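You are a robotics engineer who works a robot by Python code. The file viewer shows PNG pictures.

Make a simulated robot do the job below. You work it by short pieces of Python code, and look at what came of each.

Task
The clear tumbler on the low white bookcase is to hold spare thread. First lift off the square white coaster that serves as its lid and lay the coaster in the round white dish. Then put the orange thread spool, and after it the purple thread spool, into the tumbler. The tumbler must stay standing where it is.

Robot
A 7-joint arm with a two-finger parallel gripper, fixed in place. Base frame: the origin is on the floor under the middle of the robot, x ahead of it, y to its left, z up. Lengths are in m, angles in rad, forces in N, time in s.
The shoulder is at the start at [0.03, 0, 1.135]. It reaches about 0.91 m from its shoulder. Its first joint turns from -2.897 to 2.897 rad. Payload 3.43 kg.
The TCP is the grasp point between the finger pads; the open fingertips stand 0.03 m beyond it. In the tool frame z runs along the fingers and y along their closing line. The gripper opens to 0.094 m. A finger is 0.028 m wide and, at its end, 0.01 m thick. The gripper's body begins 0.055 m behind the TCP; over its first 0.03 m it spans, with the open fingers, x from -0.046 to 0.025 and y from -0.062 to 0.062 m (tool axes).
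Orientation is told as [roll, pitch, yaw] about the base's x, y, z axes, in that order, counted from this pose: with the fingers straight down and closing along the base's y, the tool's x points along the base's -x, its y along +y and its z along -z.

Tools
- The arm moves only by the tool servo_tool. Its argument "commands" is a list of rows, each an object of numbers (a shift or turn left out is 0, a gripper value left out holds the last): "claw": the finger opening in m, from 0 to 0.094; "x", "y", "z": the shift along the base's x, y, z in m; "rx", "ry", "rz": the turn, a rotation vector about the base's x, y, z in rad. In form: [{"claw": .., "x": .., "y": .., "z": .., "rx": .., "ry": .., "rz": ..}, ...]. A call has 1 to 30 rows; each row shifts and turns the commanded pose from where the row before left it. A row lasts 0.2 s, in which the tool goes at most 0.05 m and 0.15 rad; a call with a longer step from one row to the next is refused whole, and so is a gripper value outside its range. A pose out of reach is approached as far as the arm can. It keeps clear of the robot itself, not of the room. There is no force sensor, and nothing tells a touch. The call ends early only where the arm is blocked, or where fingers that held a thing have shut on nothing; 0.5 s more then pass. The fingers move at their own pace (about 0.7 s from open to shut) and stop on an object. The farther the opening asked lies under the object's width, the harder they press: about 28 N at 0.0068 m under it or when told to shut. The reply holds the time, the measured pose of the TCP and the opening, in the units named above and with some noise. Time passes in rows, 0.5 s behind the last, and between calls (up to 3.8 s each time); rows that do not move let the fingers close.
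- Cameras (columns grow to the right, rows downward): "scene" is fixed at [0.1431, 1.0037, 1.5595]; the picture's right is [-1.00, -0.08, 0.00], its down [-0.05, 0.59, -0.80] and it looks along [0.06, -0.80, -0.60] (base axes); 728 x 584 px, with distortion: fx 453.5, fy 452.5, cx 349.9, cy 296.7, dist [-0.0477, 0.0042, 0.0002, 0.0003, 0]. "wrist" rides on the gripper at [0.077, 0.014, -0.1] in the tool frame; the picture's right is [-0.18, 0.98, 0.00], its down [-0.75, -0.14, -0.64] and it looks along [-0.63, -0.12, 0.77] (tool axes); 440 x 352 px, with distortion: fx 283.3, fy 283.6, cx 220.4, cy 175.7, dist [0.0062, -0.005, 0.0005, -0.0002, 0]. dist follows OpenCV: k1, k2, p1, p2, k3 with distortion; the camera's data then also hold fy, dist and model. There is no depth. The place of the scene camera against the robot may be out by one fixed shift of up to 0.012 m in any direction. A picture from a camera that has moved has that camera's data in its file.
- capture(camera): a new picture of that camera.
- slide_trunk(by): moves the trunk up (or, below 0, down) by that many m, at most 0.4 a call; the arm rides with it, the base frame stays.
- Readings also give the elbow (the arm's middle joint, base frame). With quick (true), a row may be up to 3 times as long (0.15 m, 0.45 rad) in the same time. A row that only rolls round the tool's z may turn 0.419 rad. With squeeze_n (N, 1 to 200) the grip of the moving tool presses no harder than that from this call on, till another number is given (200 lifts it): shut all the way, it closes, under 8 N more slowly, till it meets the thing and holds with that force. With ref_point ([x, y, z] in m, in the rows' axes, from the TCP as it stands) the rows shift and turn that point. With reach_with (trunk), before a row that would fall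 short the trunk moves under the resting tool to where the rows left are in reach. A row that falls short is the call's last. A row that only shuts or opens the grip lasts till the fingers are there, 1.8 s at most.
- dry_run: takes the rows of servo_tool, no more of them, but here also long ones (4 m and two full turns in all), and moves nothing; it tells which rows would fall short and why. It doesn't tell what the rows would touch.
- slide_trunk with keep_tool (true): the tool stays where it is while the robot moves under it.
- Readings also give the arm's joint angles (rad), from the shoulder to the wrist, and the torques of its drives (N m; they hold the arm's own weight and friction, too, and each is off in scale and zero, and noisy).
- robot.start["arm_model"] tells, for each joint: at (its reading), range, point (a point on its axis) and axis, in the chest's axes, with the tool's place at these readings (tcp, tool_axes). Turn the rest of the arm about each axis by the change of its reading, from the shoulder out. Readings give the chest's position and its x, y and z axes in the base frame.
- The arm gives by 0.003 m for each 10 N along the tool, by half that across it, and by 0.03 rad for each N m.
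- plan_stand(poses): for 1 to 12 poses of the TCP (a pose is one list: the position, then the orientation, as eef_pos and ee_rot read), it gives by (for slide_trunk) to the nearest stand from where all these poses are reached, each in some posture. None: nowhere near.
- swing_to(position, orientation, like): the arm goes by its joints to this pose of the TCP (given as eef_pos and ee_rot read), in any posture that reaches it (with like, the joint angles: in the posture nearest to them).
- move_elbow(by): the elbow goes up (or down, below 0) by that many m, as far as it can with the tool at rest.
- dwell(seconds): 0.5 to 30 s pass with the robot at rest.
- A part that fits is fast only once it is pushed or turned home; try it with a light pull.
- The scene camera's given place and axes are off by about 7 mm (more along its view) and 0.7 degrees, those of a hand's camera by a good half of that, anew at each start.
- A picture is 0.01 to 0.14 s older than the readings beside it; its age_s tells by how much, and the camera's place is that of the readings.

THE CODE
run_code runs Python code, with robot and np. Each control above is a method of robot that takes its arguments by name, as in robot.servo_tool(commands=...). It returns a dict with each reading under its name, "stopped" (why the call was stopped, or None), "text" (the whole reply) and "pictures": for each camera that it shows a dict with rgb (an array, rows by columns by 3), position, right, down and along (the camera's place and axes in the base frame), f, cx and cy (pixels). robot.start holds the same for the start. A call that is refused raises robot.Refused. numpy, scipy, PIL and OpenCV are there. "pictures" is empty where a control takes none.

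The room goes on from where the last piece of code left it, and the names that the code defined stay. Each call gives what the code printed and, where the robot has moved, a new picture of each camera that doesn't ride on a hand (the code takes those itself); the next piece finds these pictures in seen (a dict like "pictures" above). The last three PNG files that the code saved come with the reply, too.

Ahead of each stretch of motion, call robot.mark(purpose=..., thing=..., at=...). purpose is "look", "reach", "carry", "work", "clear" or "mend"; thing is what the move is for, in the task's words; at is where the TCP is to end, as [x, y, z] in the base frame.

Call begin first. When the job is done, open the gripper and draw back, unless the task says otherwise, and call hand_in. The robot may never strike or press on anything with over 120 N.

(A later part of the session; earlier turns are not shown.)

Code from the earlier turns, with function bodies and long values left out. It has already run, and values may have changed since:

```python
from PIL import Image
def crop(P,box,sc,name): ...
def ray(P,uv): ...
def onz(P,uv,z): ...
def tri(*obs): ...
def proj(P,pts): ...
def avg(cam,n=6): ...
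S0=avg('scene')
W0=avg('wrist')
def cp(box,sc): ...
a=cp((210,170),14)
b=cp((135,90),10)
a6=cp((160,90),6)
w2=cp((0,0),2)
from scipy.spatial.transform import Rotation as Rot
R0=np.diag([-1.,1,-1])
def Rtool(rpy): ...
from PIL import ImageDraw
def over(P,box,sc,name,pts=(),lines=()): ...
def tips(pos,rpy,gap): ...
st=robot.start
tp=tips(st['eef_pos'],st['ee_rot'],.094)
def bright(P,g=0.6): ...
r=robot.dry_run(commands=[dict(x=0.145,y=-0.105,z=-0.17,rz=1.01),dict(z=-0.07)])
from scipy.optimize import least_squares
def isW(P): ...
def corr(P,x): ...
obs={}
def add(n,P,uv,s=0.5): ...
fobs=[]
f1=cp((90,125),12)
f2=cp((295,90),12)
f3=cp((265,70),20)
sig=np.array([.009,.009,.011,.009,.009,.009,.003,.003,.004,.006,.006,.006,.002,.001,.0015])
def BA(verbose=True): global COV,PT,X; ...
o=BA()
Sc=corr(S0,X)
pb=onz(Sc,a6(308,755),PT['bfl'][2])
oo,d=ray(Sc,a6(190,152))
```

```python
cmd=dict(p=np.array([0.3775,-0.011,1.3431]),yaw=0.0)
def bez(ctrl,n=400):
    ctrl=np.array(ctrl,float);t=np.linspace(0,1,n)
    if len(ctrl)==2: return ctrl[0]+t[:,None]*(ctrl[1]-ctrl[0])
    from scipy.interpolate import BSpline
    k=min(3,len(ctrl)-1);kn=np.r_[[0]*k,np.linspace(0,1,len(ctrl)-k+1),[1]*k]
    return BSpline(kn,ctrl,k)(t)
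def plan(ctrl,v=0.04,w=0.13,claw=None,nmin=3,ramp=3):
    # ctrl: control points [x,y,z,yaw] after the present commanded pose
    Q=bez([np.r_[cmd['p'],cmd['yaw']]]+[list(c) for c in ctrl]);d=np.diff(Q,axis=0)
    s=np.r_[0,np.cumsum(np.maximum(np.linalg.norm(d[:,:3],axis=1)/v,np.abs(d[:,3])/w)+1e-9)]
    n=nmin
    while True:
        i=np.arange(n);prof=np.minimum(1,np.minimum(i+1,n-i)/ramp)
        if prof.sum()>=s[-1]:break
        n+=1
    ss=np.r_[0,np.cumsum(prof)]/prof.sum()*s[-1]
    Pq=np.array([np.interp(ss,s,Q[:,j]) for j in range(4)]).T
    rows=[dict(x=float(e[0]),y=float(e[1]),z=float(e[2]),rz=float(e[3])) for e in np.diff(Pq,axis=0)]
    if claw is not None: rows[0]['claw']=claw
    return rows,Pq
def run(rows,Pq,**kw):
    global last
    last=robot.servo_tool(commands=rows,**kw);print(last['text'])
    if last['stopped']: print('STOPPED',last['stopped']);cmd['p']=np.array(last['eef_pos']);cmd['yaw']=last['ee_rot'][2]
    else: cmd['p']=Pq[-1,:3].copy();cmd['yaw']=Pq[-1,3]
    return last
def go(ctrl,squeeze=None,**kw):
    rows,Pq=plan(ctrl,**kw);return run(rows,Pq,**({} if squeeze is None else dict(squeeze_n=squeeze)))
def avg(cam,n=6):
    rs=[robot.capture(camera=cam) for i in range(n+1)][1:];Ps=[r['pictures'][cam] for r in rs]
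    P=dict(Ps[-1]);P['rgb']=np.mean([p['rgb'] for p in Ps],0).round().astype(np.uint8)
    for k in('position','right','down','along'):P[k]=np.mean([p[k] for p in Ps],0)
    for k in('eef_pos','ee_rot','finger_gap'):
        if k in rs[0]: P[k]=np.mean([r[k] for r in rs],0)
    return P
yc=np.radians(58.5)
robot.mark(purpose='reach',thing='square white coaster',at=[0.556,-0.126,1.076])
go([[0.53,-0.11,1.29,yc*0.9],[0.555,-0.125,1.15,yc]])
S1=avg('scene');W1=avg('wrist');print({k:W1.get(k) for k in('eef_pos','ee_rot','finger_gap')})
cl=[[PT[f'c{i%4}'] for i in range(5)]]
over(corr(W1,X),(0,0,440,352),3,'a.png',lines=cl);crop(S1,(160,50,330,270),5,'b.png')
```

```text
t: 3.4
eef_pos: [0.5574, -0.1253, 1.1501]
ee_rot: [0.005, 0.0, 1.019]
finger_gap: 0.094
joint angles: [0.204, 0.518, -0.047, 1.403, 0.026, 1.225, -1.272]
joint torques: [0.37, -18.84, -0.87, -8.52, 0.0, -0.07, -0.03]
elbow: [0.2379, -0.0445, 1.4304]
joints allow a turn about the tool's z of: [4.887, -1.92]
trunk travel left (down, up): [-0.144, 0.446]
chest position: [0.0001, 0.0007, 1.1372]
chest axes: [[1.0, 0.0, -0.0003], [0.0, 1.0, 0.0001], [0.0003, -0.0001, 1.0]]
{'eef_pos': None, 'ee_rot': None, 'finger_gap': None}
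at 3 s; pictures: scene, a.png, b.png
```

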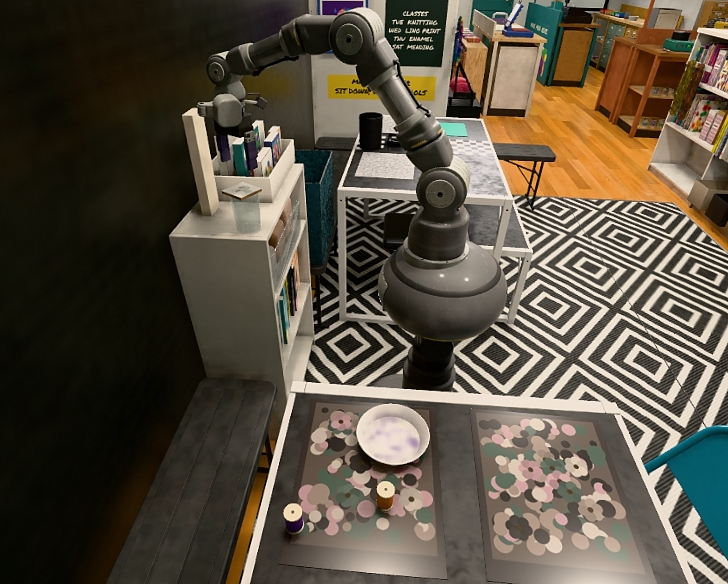

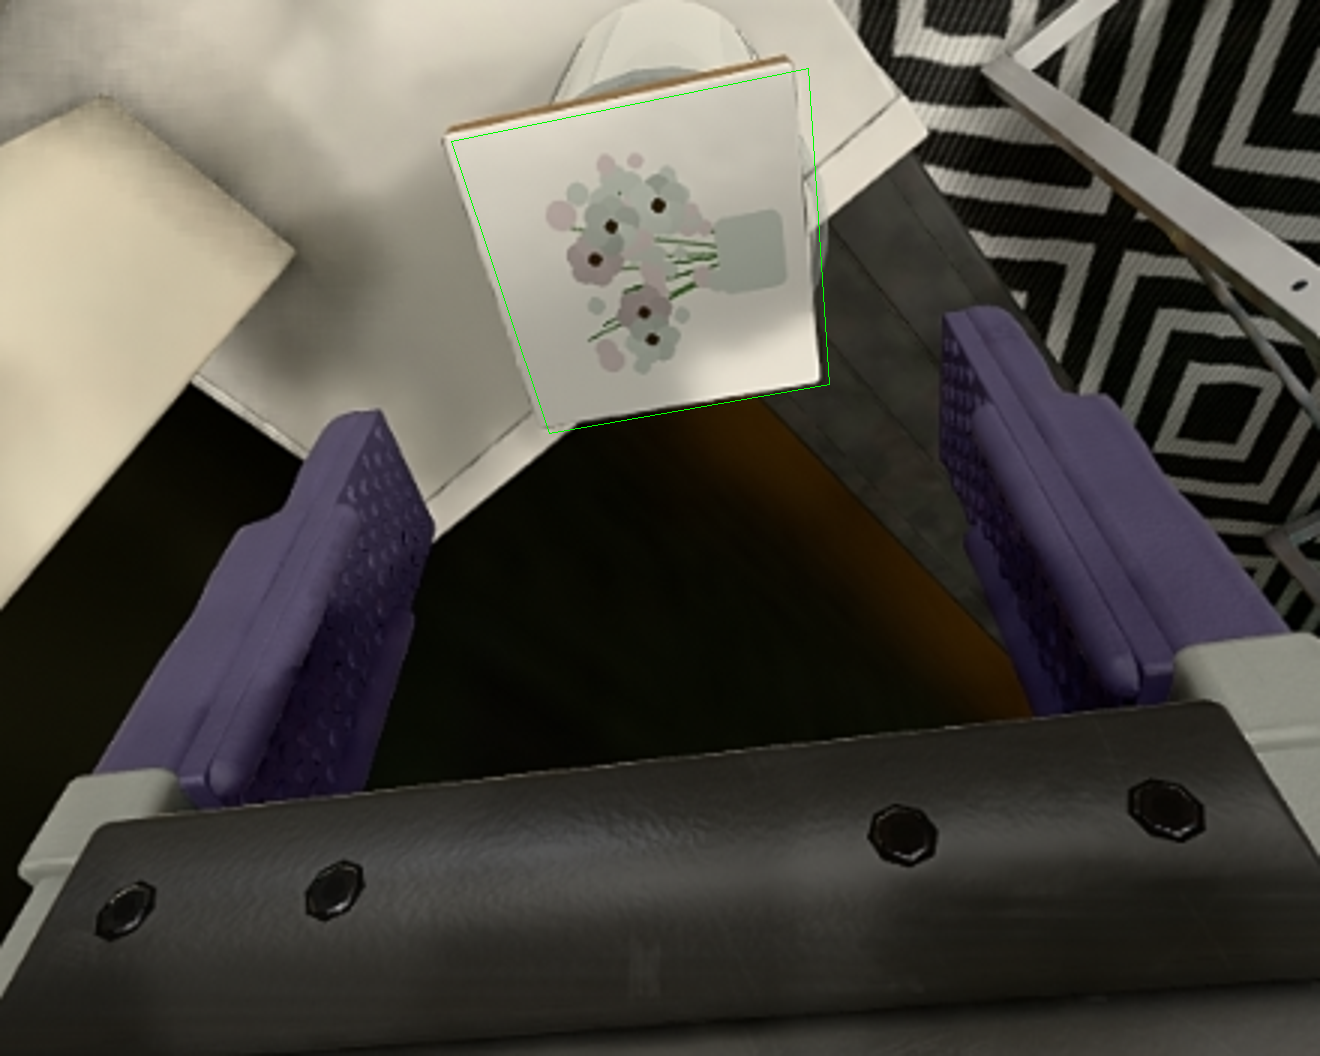

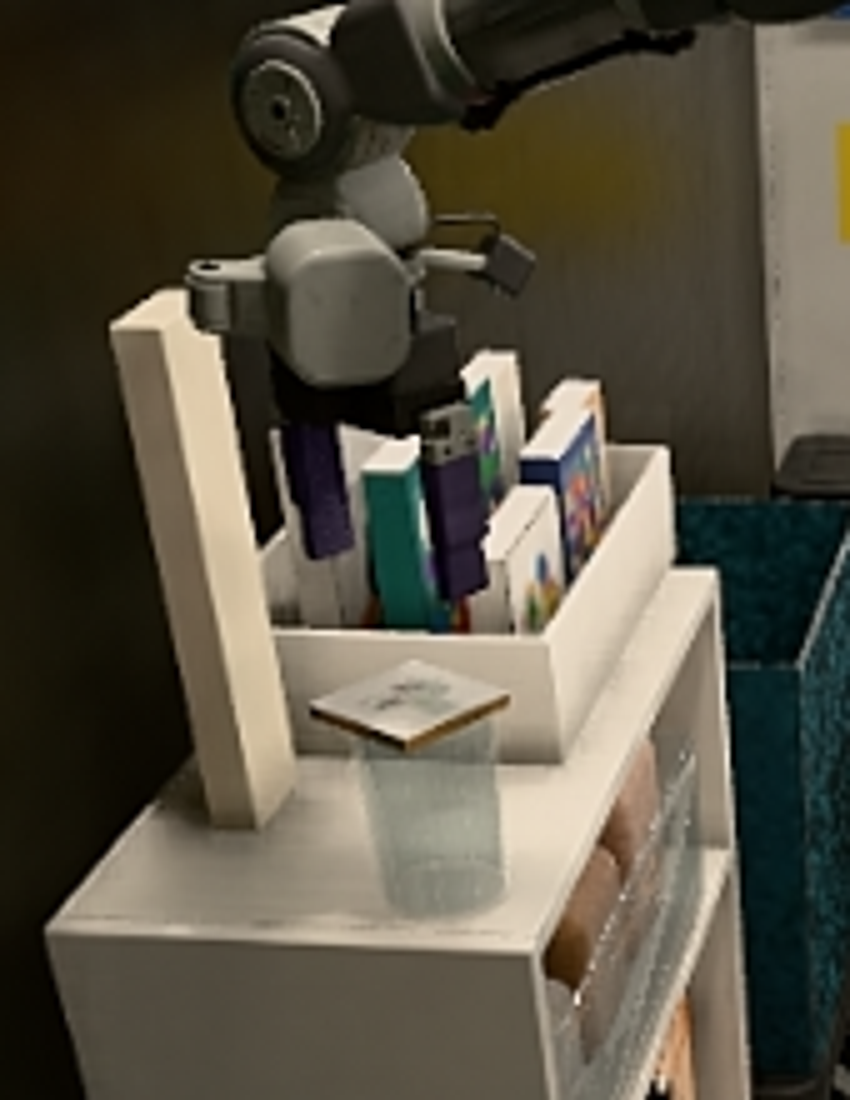

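```python
W1['eef']=(np.array(last['eef_pos']),last['ee_rot'])
crop(W1,(135,0,290,155),8,'a.png');crop(bright(S1),(190,90,280,215),10,'b.png')
def blob(P,uv,r,dark=True):
    g=P['rgb'].astype(float).mean(2);u,v=uv
    for it in range(4):
        u0,v0=int(round(u)),int(round(v));R=int(np.ceil(r))+1
        yy,xx=np.mgrid[v0-R:v0+R+1,u0-R:u0+R+1];p=g[yy,xx];dd=np.hypot(xx-u,yy-v);m=dd<=r
        bg=np.median(p[(dd>r-0.7)&(dd<r+1)]);w=np.clip((bg-p)-0.2*(bg-p[m].min()),0,None)*m
        u,v=(w*xx).sum()/w.sum(),(w*yy).sum()/w.sum()
    return np.array([u,v])
w3=cp((0,0),3)
for i,(p0,p1) in enumerate([((310,608),(658,205)),((308,665),(611,226)),((341,703),(595,259)),((444,691),(644,312)),((487,700),(652,339))]):
    u0=blob(W0,b(*p0),2);u1=blob(W1,w3(*p1),4.5);print(u0,u1);add(f'd{i}',W0,u0,.3);add(f'd{i}',W1,u1,.3)
print(W1['position'],W1['right'],W1['down'],W1['along'])
crop(W1,(140,10,280,60),10,'c.png')
```

```text
[165.5258 150.4787] [218.9673  68.075 ]
[165.4489 156.1188] [203.3298  75.0966]
[168.5539 159.8561] [197.9327  86.1418]
[178.8056 158.7804] [214.2937 103.6866]
[183.2245 159.7654] [217.0264 112.6567]
[ 0.5029 -0.1843  1.2498] [-0.7409  0.6715  0.0053] [0.5172 0.5656 0.6425] [ 0.4284  0.4787 -0.7663]
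at 3 s; pictures: a.png, b.png, c.png
```

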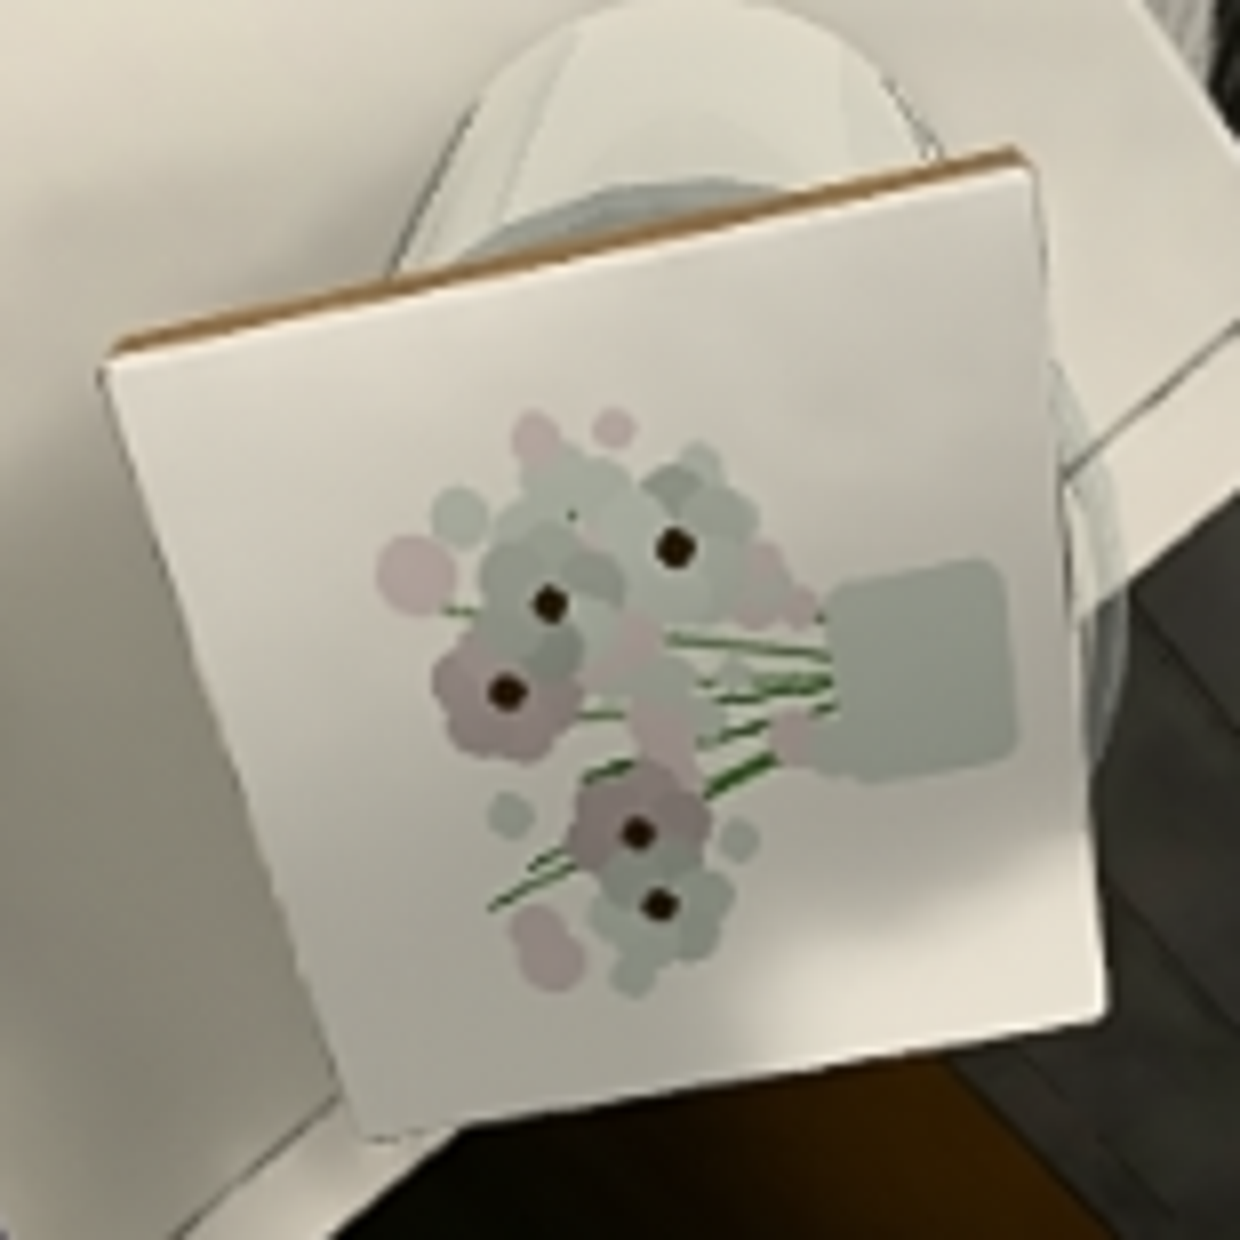

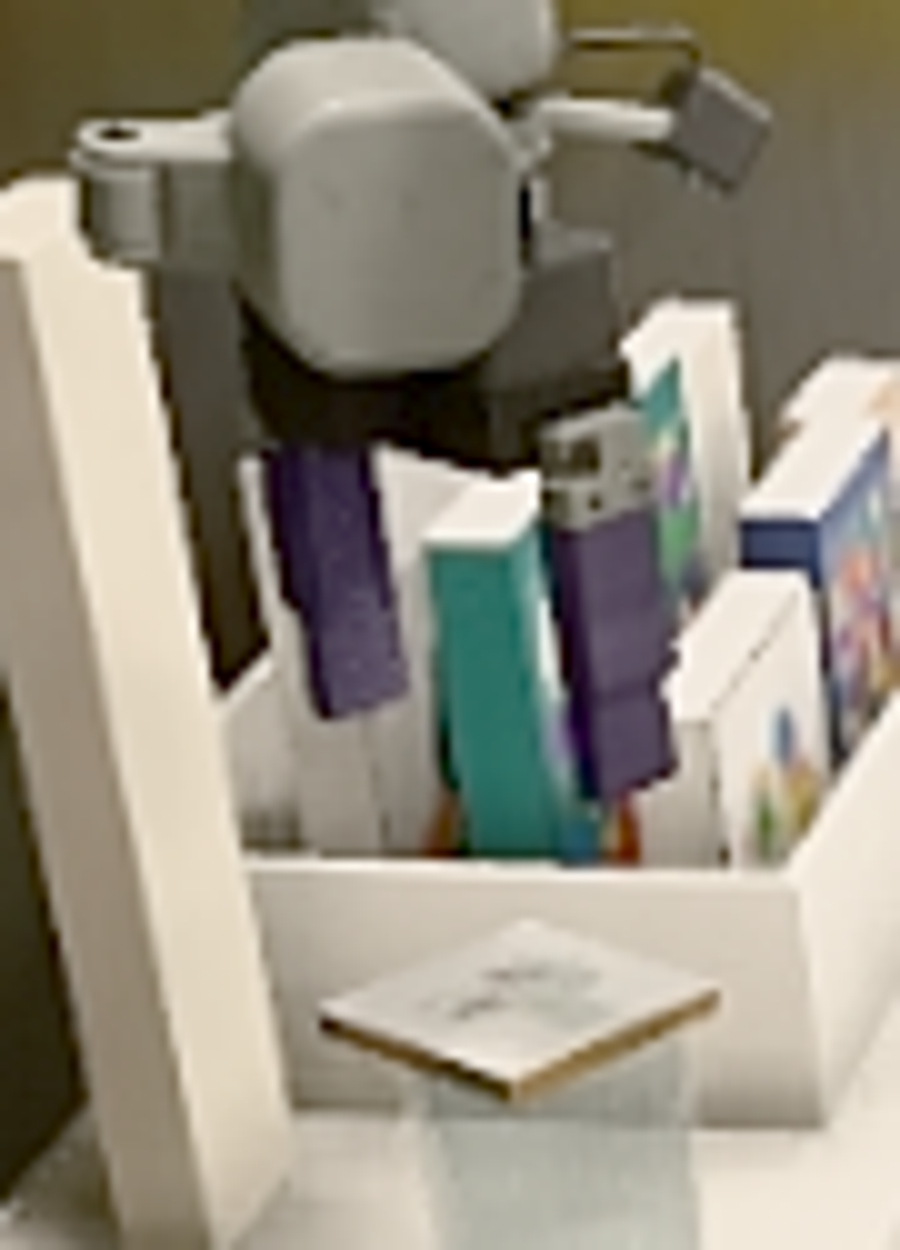

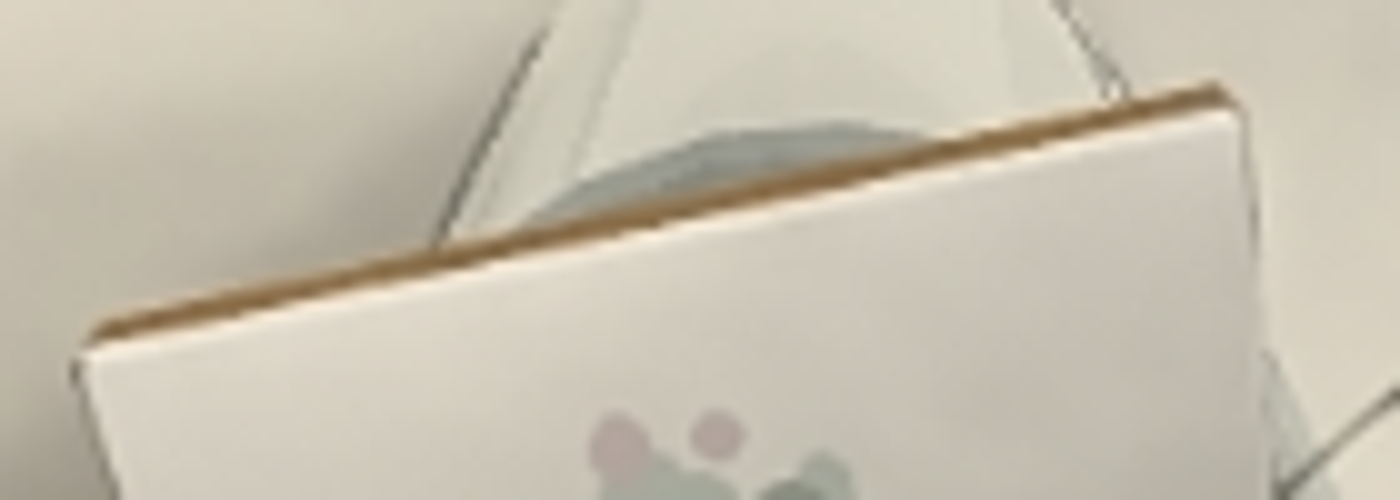

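```python
g=cp((135,0),8)
for n,uv in [('c0',(1033,170)),('c1',(1108,1018)),('c2',(355,1146)),('c3',(100,364))]: add(n,W1,g(*uv),.6)
add('bfl',W1,w3(928,133),1)
h=cp((190,90),10)
for sx,sy,ey,uv in [(-1,-1,0,h(338,720)),(1,-1,0,h(408,695)),(-1,1,.006,h(603,803)),(1,1,.006,h(673,775))]:
    fobs.append((S1,*W1['eef'],.094,sx,sy,ey,np.array(uv),0.6))
o=BA()
C=np.array([PT[f'c{i}'] for i in range(4)]);print(C.mean(0),[np.linalg.norm(C[i]-C[i-1]) for i in range(4)],[np.degrees(np.arctan2(*(C[i]-C[i-1])[1::-1])) for i in range(4)])
Wc=corr(W1,X);W0c=corr(W0,X);Sc=corr(S0,X)
for t in (.004,.006,.008):
    print(t,[ (proj(P,C[i]-[0,0,t])-proj(P,C[i]))[0] for P,i in((Wc,0),(Wc,3),(W0c,0),(Sc,1))])
def circ(pts):
    pts=np.array(pts)[:,:2];A=np.c_[2*pts,np.ones(len(pts))];s=np.linalg.lstsq(A,(pts**2).sum(1),rcond=None)[0];r=np.sqrt(s[2]+s[0]**2+s[1]**2)
    return s[:2],r,np.linalg.norm(pts-s[:2],axis=1)-r
zr=C[:,2].mean()-.006
print(circ([onz(Wc,g(*p),zr) for p in[(465,256),(560,207),(680,180),(785,188),(1055,360),(1105,470),(1130,600),(1120,700),(1095,775)]]+[onz(W0c,b(*p),zr) for p in[(340,402),(450,413),(550,470),(160,560)]]))
# knob on the flange
pk=[]
for P,uv,pos,rpy in[(Sc,(230+70/8,75/8),np.array(st['eef_pos']),st['ee_rot']),(Sc,h(80,135),*W1['eef'])]:
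    oo,d=ray(P,uv);R=Rtool(rpy);pk.append((R.T@(oo-pos),R.T@d))
A=sum(np.eye(3)-np.outer(d,d) for o_,d in pk);bb=sum((np.eye(3)-np.outer(d,d))@o_ for o_,d in pk);k=np.linalg.solve(A,bb);print('knob',k,W1['eef'][0]+Rtool(W1['eef'][1])@k)
print('post',onz(Wc,w3(296,252),PT['bfl'][2]),onz(Wc,w3(103,95),PT['bfl'][2]))
```

```text
X [-0.0085  0.0045 -0.0072 -0.0089 -0.0153 -0.007   0.0002 -0.0059 -0.0011
  0.001  -0.0036 -0.0045 -0.0015 -0.0001  0.0009] 
sd [0.0042 0.006  0.0057 0.0045 0.0032 0.0047 0.0003 0.0011 0.0018 0.0018
 0.0016 0.0028 0.0017 0.0002 0.0009] 
rms 0.6232663775662675 max 2.667966669284283
c0 [ 0.5059 -0.1403  1.0476] [0.0006 0.0006 0.0022]
c1 [ 0.5457 -0.0741  1.0476] [0.0006 0.0007 0.0021]
c2 [ 0.6125 -0.1145  1.0482] [0.0008 0.0006 0.0022]
c3 [ 0.5714 -0.1805  1.0488] [0.0007 0.0007 0.0024]
bfl [ 0.4871 -0.0627  0.9291] [0.0011 0.0012 0.003 ]
bbl [ 0.772  -0.0625  0.9278] [0.0036 0.0029 0.0043]
boxb [ 0.5269 -0.2987  0.9287] [0.0031 0.0045 0.0057]
boxt [ 0.5286 -0.2979  1.0172] [0.0031 0.0045 0.0052]
d0 [ 0.5461 -0.1378  1.0492] [0.0005 0.0005 0.0023]
d1 [ 0.5575 -0.1416  1.049 ] [0.0005 0.0005 0.0023]
d2 [ 0.5659 -0.1386  1.0494] [0.0005 0.0005 0.0023]
d3 [ 0.5665 -0.1207  1.0493] [0.0005 0.0005 0.0022]
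d4 [ 0.57   -0.1138  1.0492] [0.0005 0.0005 0.0022]
[ 0.5589 -0.1274  1.048 ] [np.float64(0.07688766409700462), np.float64(0.07726785172011624), np.float64(0.07810154594862832), np.float64(0.07778174133297981)] [np.float64(148.42711785320964), np.float64(58.97330599759774), np.float64(-31.196286973931933), np.float64(-121.92913899075576)]
0.004 [array([-0.7282, -1.3975]), array([ 1.1923, -1.7315]), array([ 0.4429, -1.2902]), array([0.2146, 1.3829])]
0.006 [array([-1.0831, -2.0787]), array([ 1.774 , -2.5764]), array([ 0.6621, -1.9288]), array([0.3216, 2.0723])]
0.008 [array([-1.4322, -2.7486]), array([ 2.3465, -3.4078]), array([ 0.8798, -2.5631]), array([0.4284, 2.7605])]
(array([ 0.552 , -0.1269]), np.float64(0.039058546023975425), array([ 0.0002,  0.0001,  0.0002, -0.    , -0.0003, -0.0008, -0.0006,
       -0.0004, -0.0003,  0.0006,  0.0009,  0.0007, -0.0004]))
knob [-0.0915  0.     -0.145 ] [ 0.606  -0.0477  1.2951]
post [ 0.6893 -0.1874  0.9291] [ 0.69   -0.2621  0.9291]
at 3 s; pictures: none, as the robot has not moved
```

```python
def camR(P):
    R=np.array([P['right'],P['down'],P['along']]).T;U,_,Vt=np.linalg.svd(R);return U@Vt
Rs=Rtool(st['ee_rot']);Rtc=Rs.T@camR(W0);ptc=Rs.T@(W0['position']-np.array([0.3775,-0.0112,1.3432]));print(ptc)
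def tcp(P):
    R=camR(P)@Rtc.T;return P['position']-R@ptc,Rot.from_matrix(R@R0).as_euler('xyz')
print('settled',tcp(W1))
robot.mark(purpose='reach',thing='square white coaster',at=[0.5585,-0.1272,1.0725])
go([[0.5583,-0.1270,1.078,yc]],v=0.025)
S2=avg('scene');W2=avg('wrist');print(tcp(W2))
cl=[[PT[f'c{i%4}'] for i in range(5)]]
over(corr(W2,X),(0,0,440,352),3,'a.png',lines=cl);crop(bright(S2),(205,160,280,235),14,'b.png')
```

```text
[ 0.0768  0.0143 -0.1001]
settled (array([ 0.5549, -0.126 ,  1.1497]), array([ 0.005 , -0.0013,  1.0196]))
t: 4.9
eef_pos: [0.5578, -0.1266, 1.0773]
ee_rot: [0.006, -0.001, 1.019]
finger_gap: 0.094
joint angles: [0.209, 0.597, -0.04, 1.499, 0.028, 1.052, -1.276]
joint torques: [0.73, -19.73, -0.6, -8.76, 0.09, -0.06, -0.08]
elbow: [0.2609, -0.0487, 1.415]
joints allow a turn about the tool's z of: [4.887, -2.443]
trunk travel left (down, up): [-0.144, 0.446]
chest position: [-0.0001, 0.0007, 1.1372]
chest axes: [[1.0, 0.0, -0.0002], [0.0, 1.0, 0.0001], [0.0002, -0.0001, 1.0]]
(array([ 0.5578, -0.1287,  1.0754]), array([ 0.0058, -0.0006,  1.0203]))
at 5 s; pictures: scene, a.png, b.png
```

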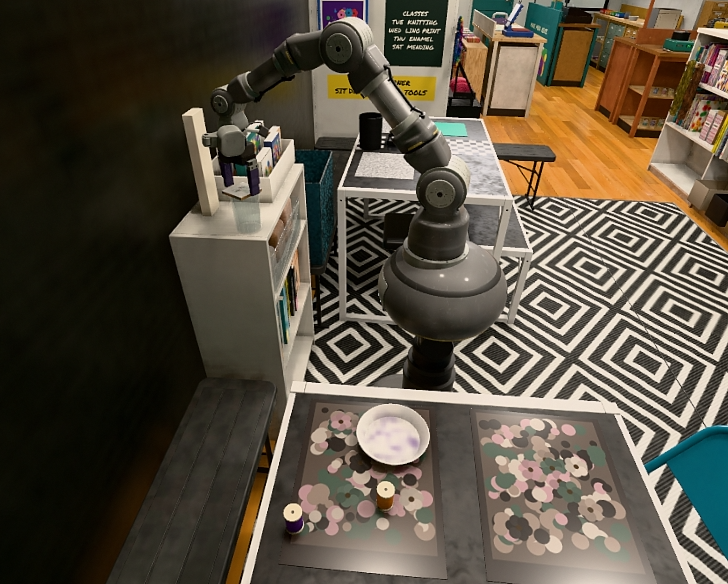

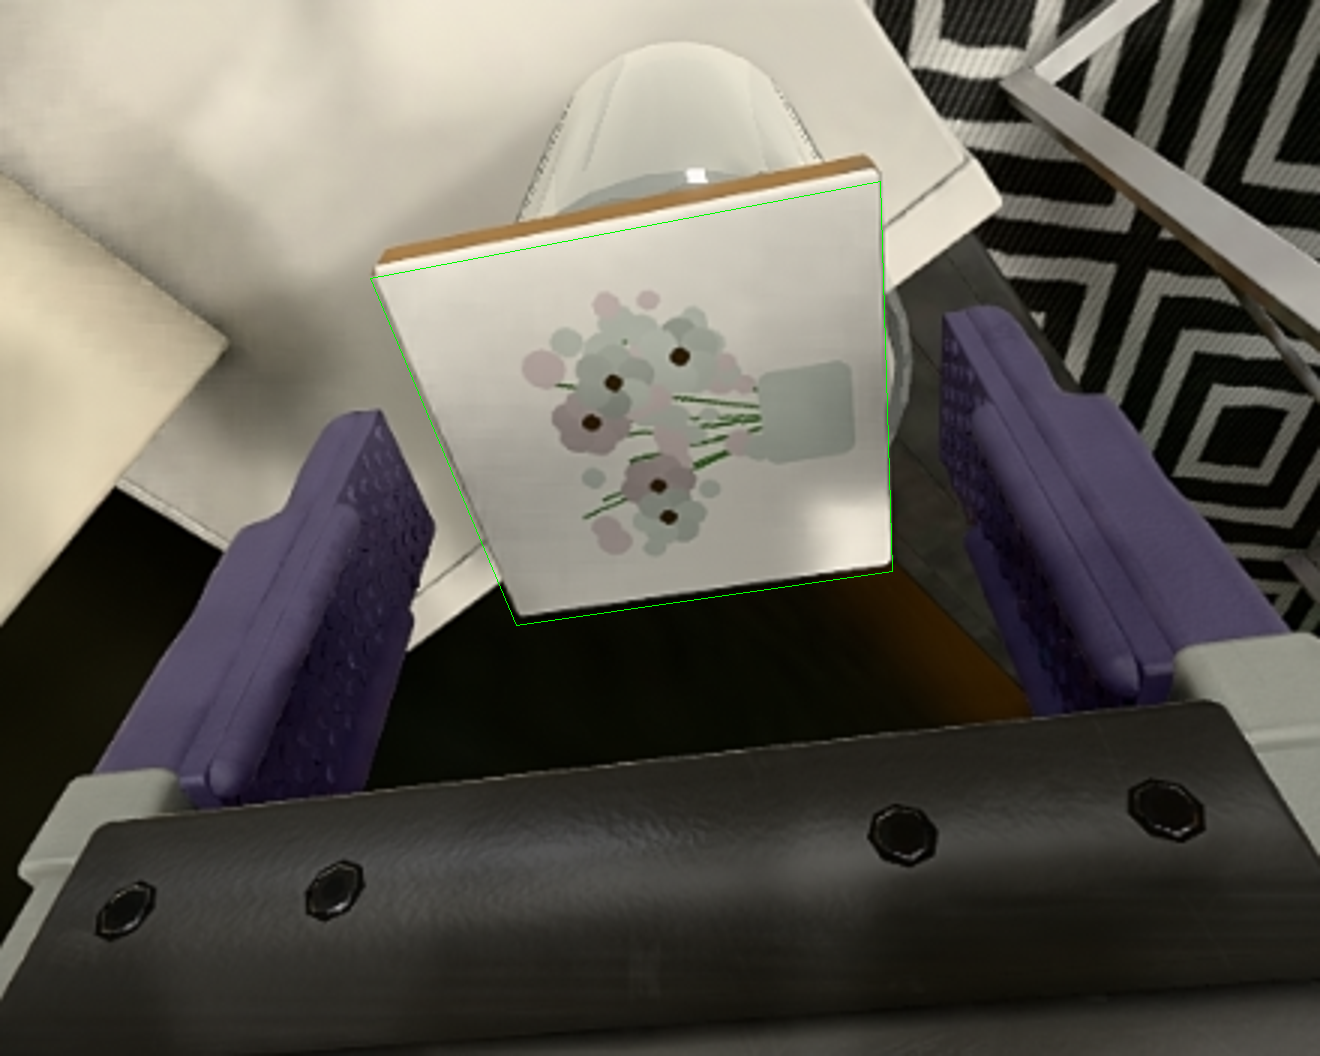

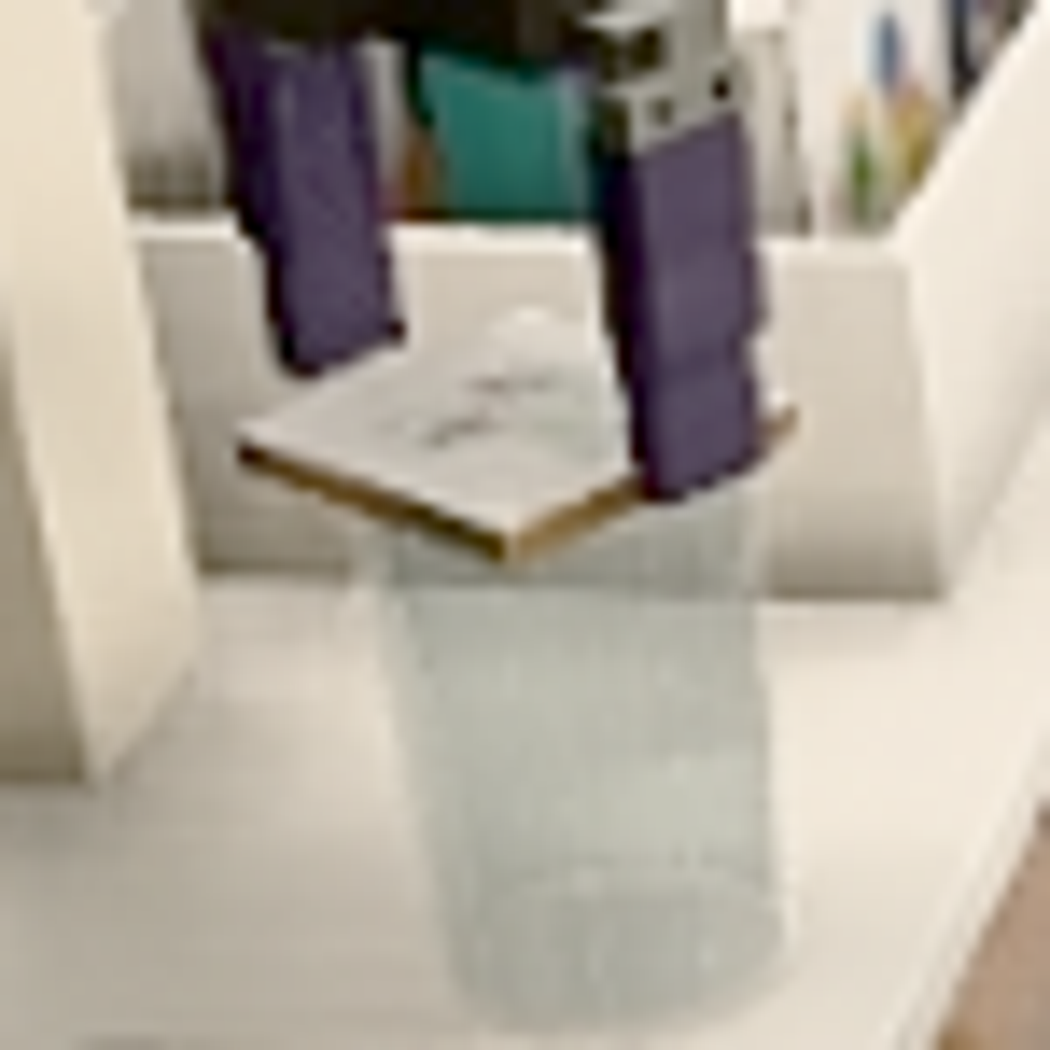

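```python
for i in range(4):
    r=robot.capture(camera='wrist');print(tcp(r['pictures']['wrist']),r['text'])
crop(W2,(115,40,325,220),6,'a.png');crop(W2,(255,42,325,112),14,'b.png');crop(W2,(115,70,165,110),16,'c.png')
```

```text
(array([ 0.5578, -0.1287,  1.0754]), array([ 0.0058, -0.0006,  1.0203])) taken
(array([ 0.5578, -0.1287,  1.0754]), array([ 0.0058, -0.0006,  1.0203])) taken
(array([ 0.5578, -0.1287,  1.0754]), array([ 0.0058, -0.0006,  1.0203])) taken
(array([ 0.5578, -0.1287,  1.0754]), array([ 0.0058, -0.0006,  1.0203])) taken
at 5 s; pictures: a.png, b.png, c.png
```

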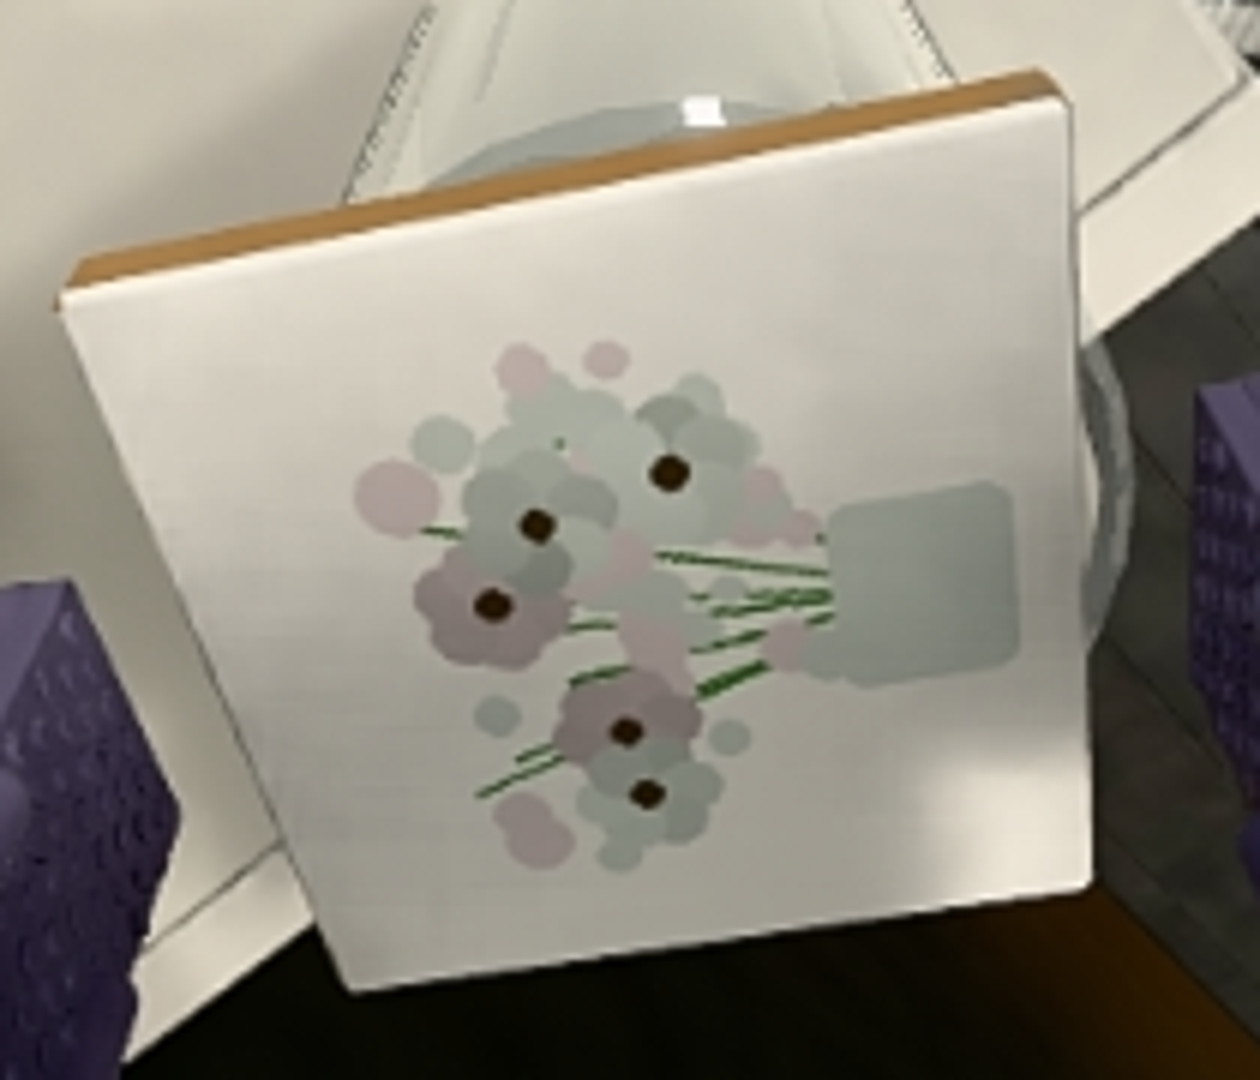

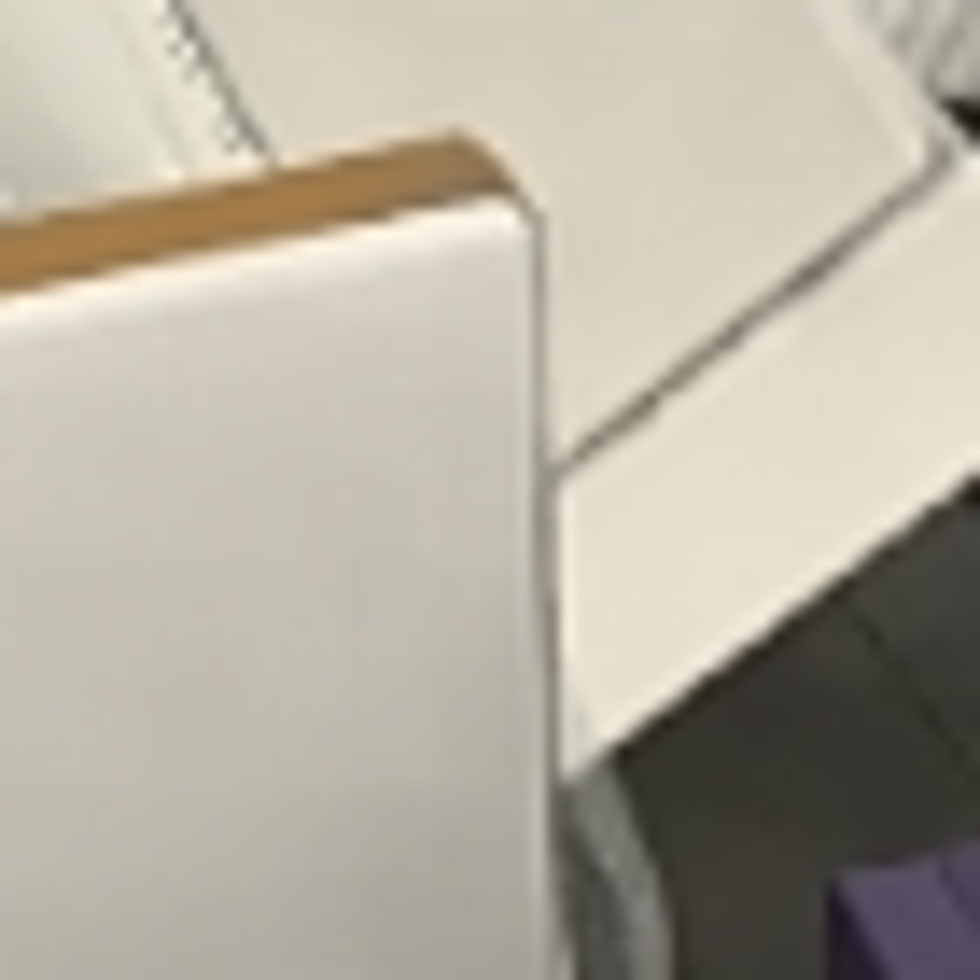

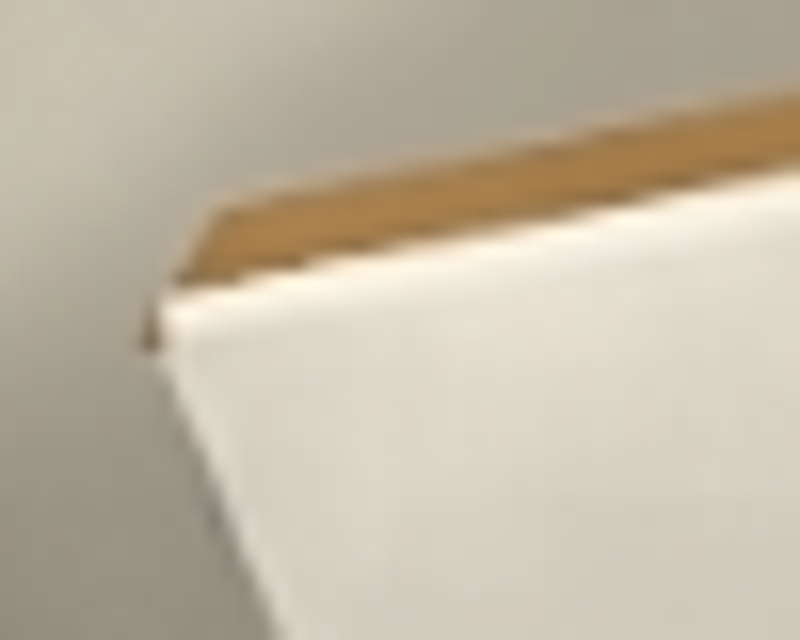

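```python
k6=cp((115,40),6);s14=cp((205,160),14)
for i,p in enumerate([(669,472),(537,526),(493,605),(626,731),(647,793)]): add(f'd{i}',W2,blob(W2,k6(*p),5.5),.3)
for n,uv in [('c0',(1070,104)),('c1',(1094,887)),('c2',(350,996)),('c3',(56,304))]: add(n,W2,k6(*uv),.8)
add('bfl',W2,w3(1003,203),1)
for sx,sy,ey,uv in [(-1,-1,0,s14(305,380)),(1,-1,0,s14(408,337)),(-1,1,.006,s14(665,505)),(1,1,.006,s14(764,464))]:
    fobs.append((S2,None,None,.094,sx,sy,ey,np.array(uv),0.4))
stops=[]  # (wrist picture, scene picture, mean pos, mean rpy)
def stop(Wp,Sp,reading,command):
    p,r=tcp(Wp);stops.append((Wp,Sp,(p+np.array(reading[0])+0.7*np.array(command))/2.7,(r+np.array(reading[1]))/2));Wp['k']=Sp['k']=len(stops)-1
stop(W0,S0,(st['eef_pos'],st['ee_rot']),[0.3775,-0.011,1.3431]);stop(W1,S1,W1['eef'],[.555,-.125,1.15]);stop(W2,S2,(last['eef_pos'],last['ee_rot']),cmd['p'])
def tool(k,D): return stops[k][2]+D[k,:3],Rtool(stops[k][3]+D[k,3:])
def cam(P,x=None,D_=None):
    x=X if x is None else x;D_=D if D_ is None else D_
    if isW(P) and 'k' in P and P['k']<len(D_):
        p,R=tool(P['k'],D_);P=dict(P);P['position']=p+R@ptc;P['right'],P['down'],P['along']=(R@Rtc).T
    return corr(P,x)
def BA(show=None):
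    global X,PT,COV,D,NM
    names=NM=[n for n in obs if len(obs[n])>1];ns=len(stops);m=15+6*ns
    p0=np.concatenate([np.zeros(m)]+[tri(*[(P,uv) for P,uv,s in obs[n]])[0] for n in names])
    def res(p):
        D_=p[15:m].reshape(ns,6);r=[p[:15]/sig,(D_/[.0007,.0007,.0007,.0015,.0015,.0015]).ravel()];cache={}
        def cc(P):
            if id(P) not in cache: cache[id(P)]=cam(P,p,D_)
            return cache[id(P)]
        for i,n in enumerate(names):
            for P,uv,s in obs[n]: r.append((proj(cc(P),p[m+3*i:m+3+3*i])[0]-uv)/s)
        for P,_,_,g_,sx,sy,ey,uv,s in fobs:
            pos,R=tool(P['k'],D_);q=pos+R@[sx*(.014+p[13]),sy*(g_/2+p[14]/2+ey),.03+p[12]]
            r.append((proj(cc(P),q)[0]-uv)/s)
        return np.concatenate(r)
    o=least_squares(res,p0,x_scale=0.01);X=o.x[:15];D=o.x[15:m].reshape(ns,6);PT={n:o.x[m+3*i:m+3+3*i] for i,n in enumerate(names)}
    COV=np.linalg.inv(o.jac.T@o.jac);sd=np.sqrt(np.diag(COV))
    print('X',X,'\nD',D,'\nrms',np.sqrt(np.mean(o.fun**2)),'max',np.abs(o.fun).max())
    for i,n in enumerate(names):
        if show is None or n.startswith(show): print(n,PT[n],sd[m+3*i:m+3+3*i])
    return o
o=BA()
p,R=tool(2,D);print('tool',p,'tip',.03+X[12])
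for n in['c0','c1','c2','c3','d0','d3']:print(n,R.T@(PT[n]-p))
e=np.zeros(len(o.x));e[12]=1;e[15+12+2]=-1;e[33+3*NM.index('d0')+2]=1;print('sd rel',np.sqrt(e@COV@e))
Wc=cam(W2)
for t in (.005,.006,.007,.008): print(t,[ (proj(Wc,PT[n]-[0,0,t])[0]+.5-[115,40])*6 for n in('c0','c3')])
print([ (proj(Wc,PT[n])[0]+.5-[115,40])*6 for n in('c0','c3')])
```

```text
X [-0.0119  0.0021 -0.0045 -0.0103 -0.0128 -0.0065  0.0001 -0.0055 -0.002
  0.0022 -0.0021 -0.0036 -0.0012 -0.0001  0.0016] 
D [[ 0.0002 -0.      0.     -0.0002 -0.0002 -0.0001]
 [-0.0007  0.0001 -0.0001  0.0002  0.0001  0.0003]
 [ 0.0004 -0.0001  0.0001 -0.0002 -0.0001 -0.    ]] 
rms 0.4980406245676534 max 1.963615984250519
c0 [ 0.5054 -0.1397  1.0477] [0.0007 0.0007 0.0021]
c1 [ 0.5453 -0.0735  1.048 ] [0.0007 0.0008 0.002 ]
c2 [ 0.612  -0.1139  1.0487] [0.0009 0.0007 0.0021]
c3 [ 0.5712 -0.1801  1.049 ] [0.0008 0.0007 0.0022]
bfl [ 0.4865 -0.0621  0.9294] [0.001  0.0012 0.0028]
bbl [ 0.7697 -0.0614  0.9294] [0.0036 0.003  0.0042]
boxb [ 0.526  -0.2975  0.9292] [0.0031 0.0045 0.0056]
boxt [ 0.5278 -0.297   1.0174] [0.0031 0.0045 0.0051]
d0 [ 0.5459 -0.1373  1.0489] [0.0006 0.0006 0.0021]
d1 [ 0.5575 -0.141   1.0489] [0.0007 0.0006 0.0021]
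d2 [ 0.5659 -0.138   1.049 ] [0.0007 0.0006 0.0021]
d3 [ 0.5664 -0.1201  1.0492] [0.0007 0.0007 0.0021]
d4 [ 0.5699 -0.1132  1.0491] [0.0007 0.0007 0.002 ]
tool [ 0.5583 -0.1276  1.0769] tip 0.028814518284282466
c0 [0.0381 0.0385 0.0293]
c1 [-0.0393  0.0393  0.0292]
c2 [-0.0397 -0.0387  0.028 ]
c3 [ 0.038  -0.0387  0.0276]
d0 [0.0148 0.0053 0.028 ]
d3 [-0.0106 -0.0031  0.0277]
sd rel 0.0010318997054574773
0.005 [array([1055.3189,   83.0589]), array([ 71.9397, 276.1758])]
0.006 [array([1052.7609,   78.9282]), array([ 75.1091, 271.1941])]
0.007 [array([1050.2335,   74.8469]), array([ 78.2426, 266.2685])]
0.008 [array([1047.7363,   70.8142]), array([ 81.341 , 261.3982])]
[array([1068.5887,  104.4868]), array([ 55.5333, 301.9616])]
at 5 s; pictures: none, as the robot has not moved
```

```python
robot.mark(purpose='reach',thing='square white coaster',at=[0.5583,-0.127,1.0735])
rows,Pq=plan([[0.5583,-0.1270,1.0735,yc]],nmin=2)
rows+=[dict(claw=0.0)]
run(rows,Pq,squeeze_n=16)
S3=avg('scene');W3=avg('wrist');print(tcp(W3))
crop(W3,(0,0,440,352),3,'a.png');crop(bright(S3),(205,160,280,235),14,'b.png')
```

```text
t: 7.2
eef_pos: [0.559, -0.1272, 1.0714]
ee_rot: [0.003, 0.001, 1.021]
finger_gap: 0.0771
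joint angles: [0.211, 0.6, -0.038, 1.508, 0.028, 1.038, -1.276]
joint torques: [0.33, -19.8, -0.82, -8.5, 0.06, -0.01, -0.08]
elbow: [0.2618, -0.0504, 1.4109]
joints allow a turn about the tool's z of: [4.887, -2.443]
trunk travel left (down, up): [-0.144, 0.446]
chest position: [-0.0, 0.0007, 1.1372]
chest axes: [[1.0, 0.0, -0.0002], [0.0, 1.0, 0.0], [0.0002, 0.0, 1.0]]
(array([ 0.5579, -0.1283,  1.0715]), array([ 0.0039, -0.0016,  1.0202]))
at 7 s; pictures: scene, a.png, b.png
```

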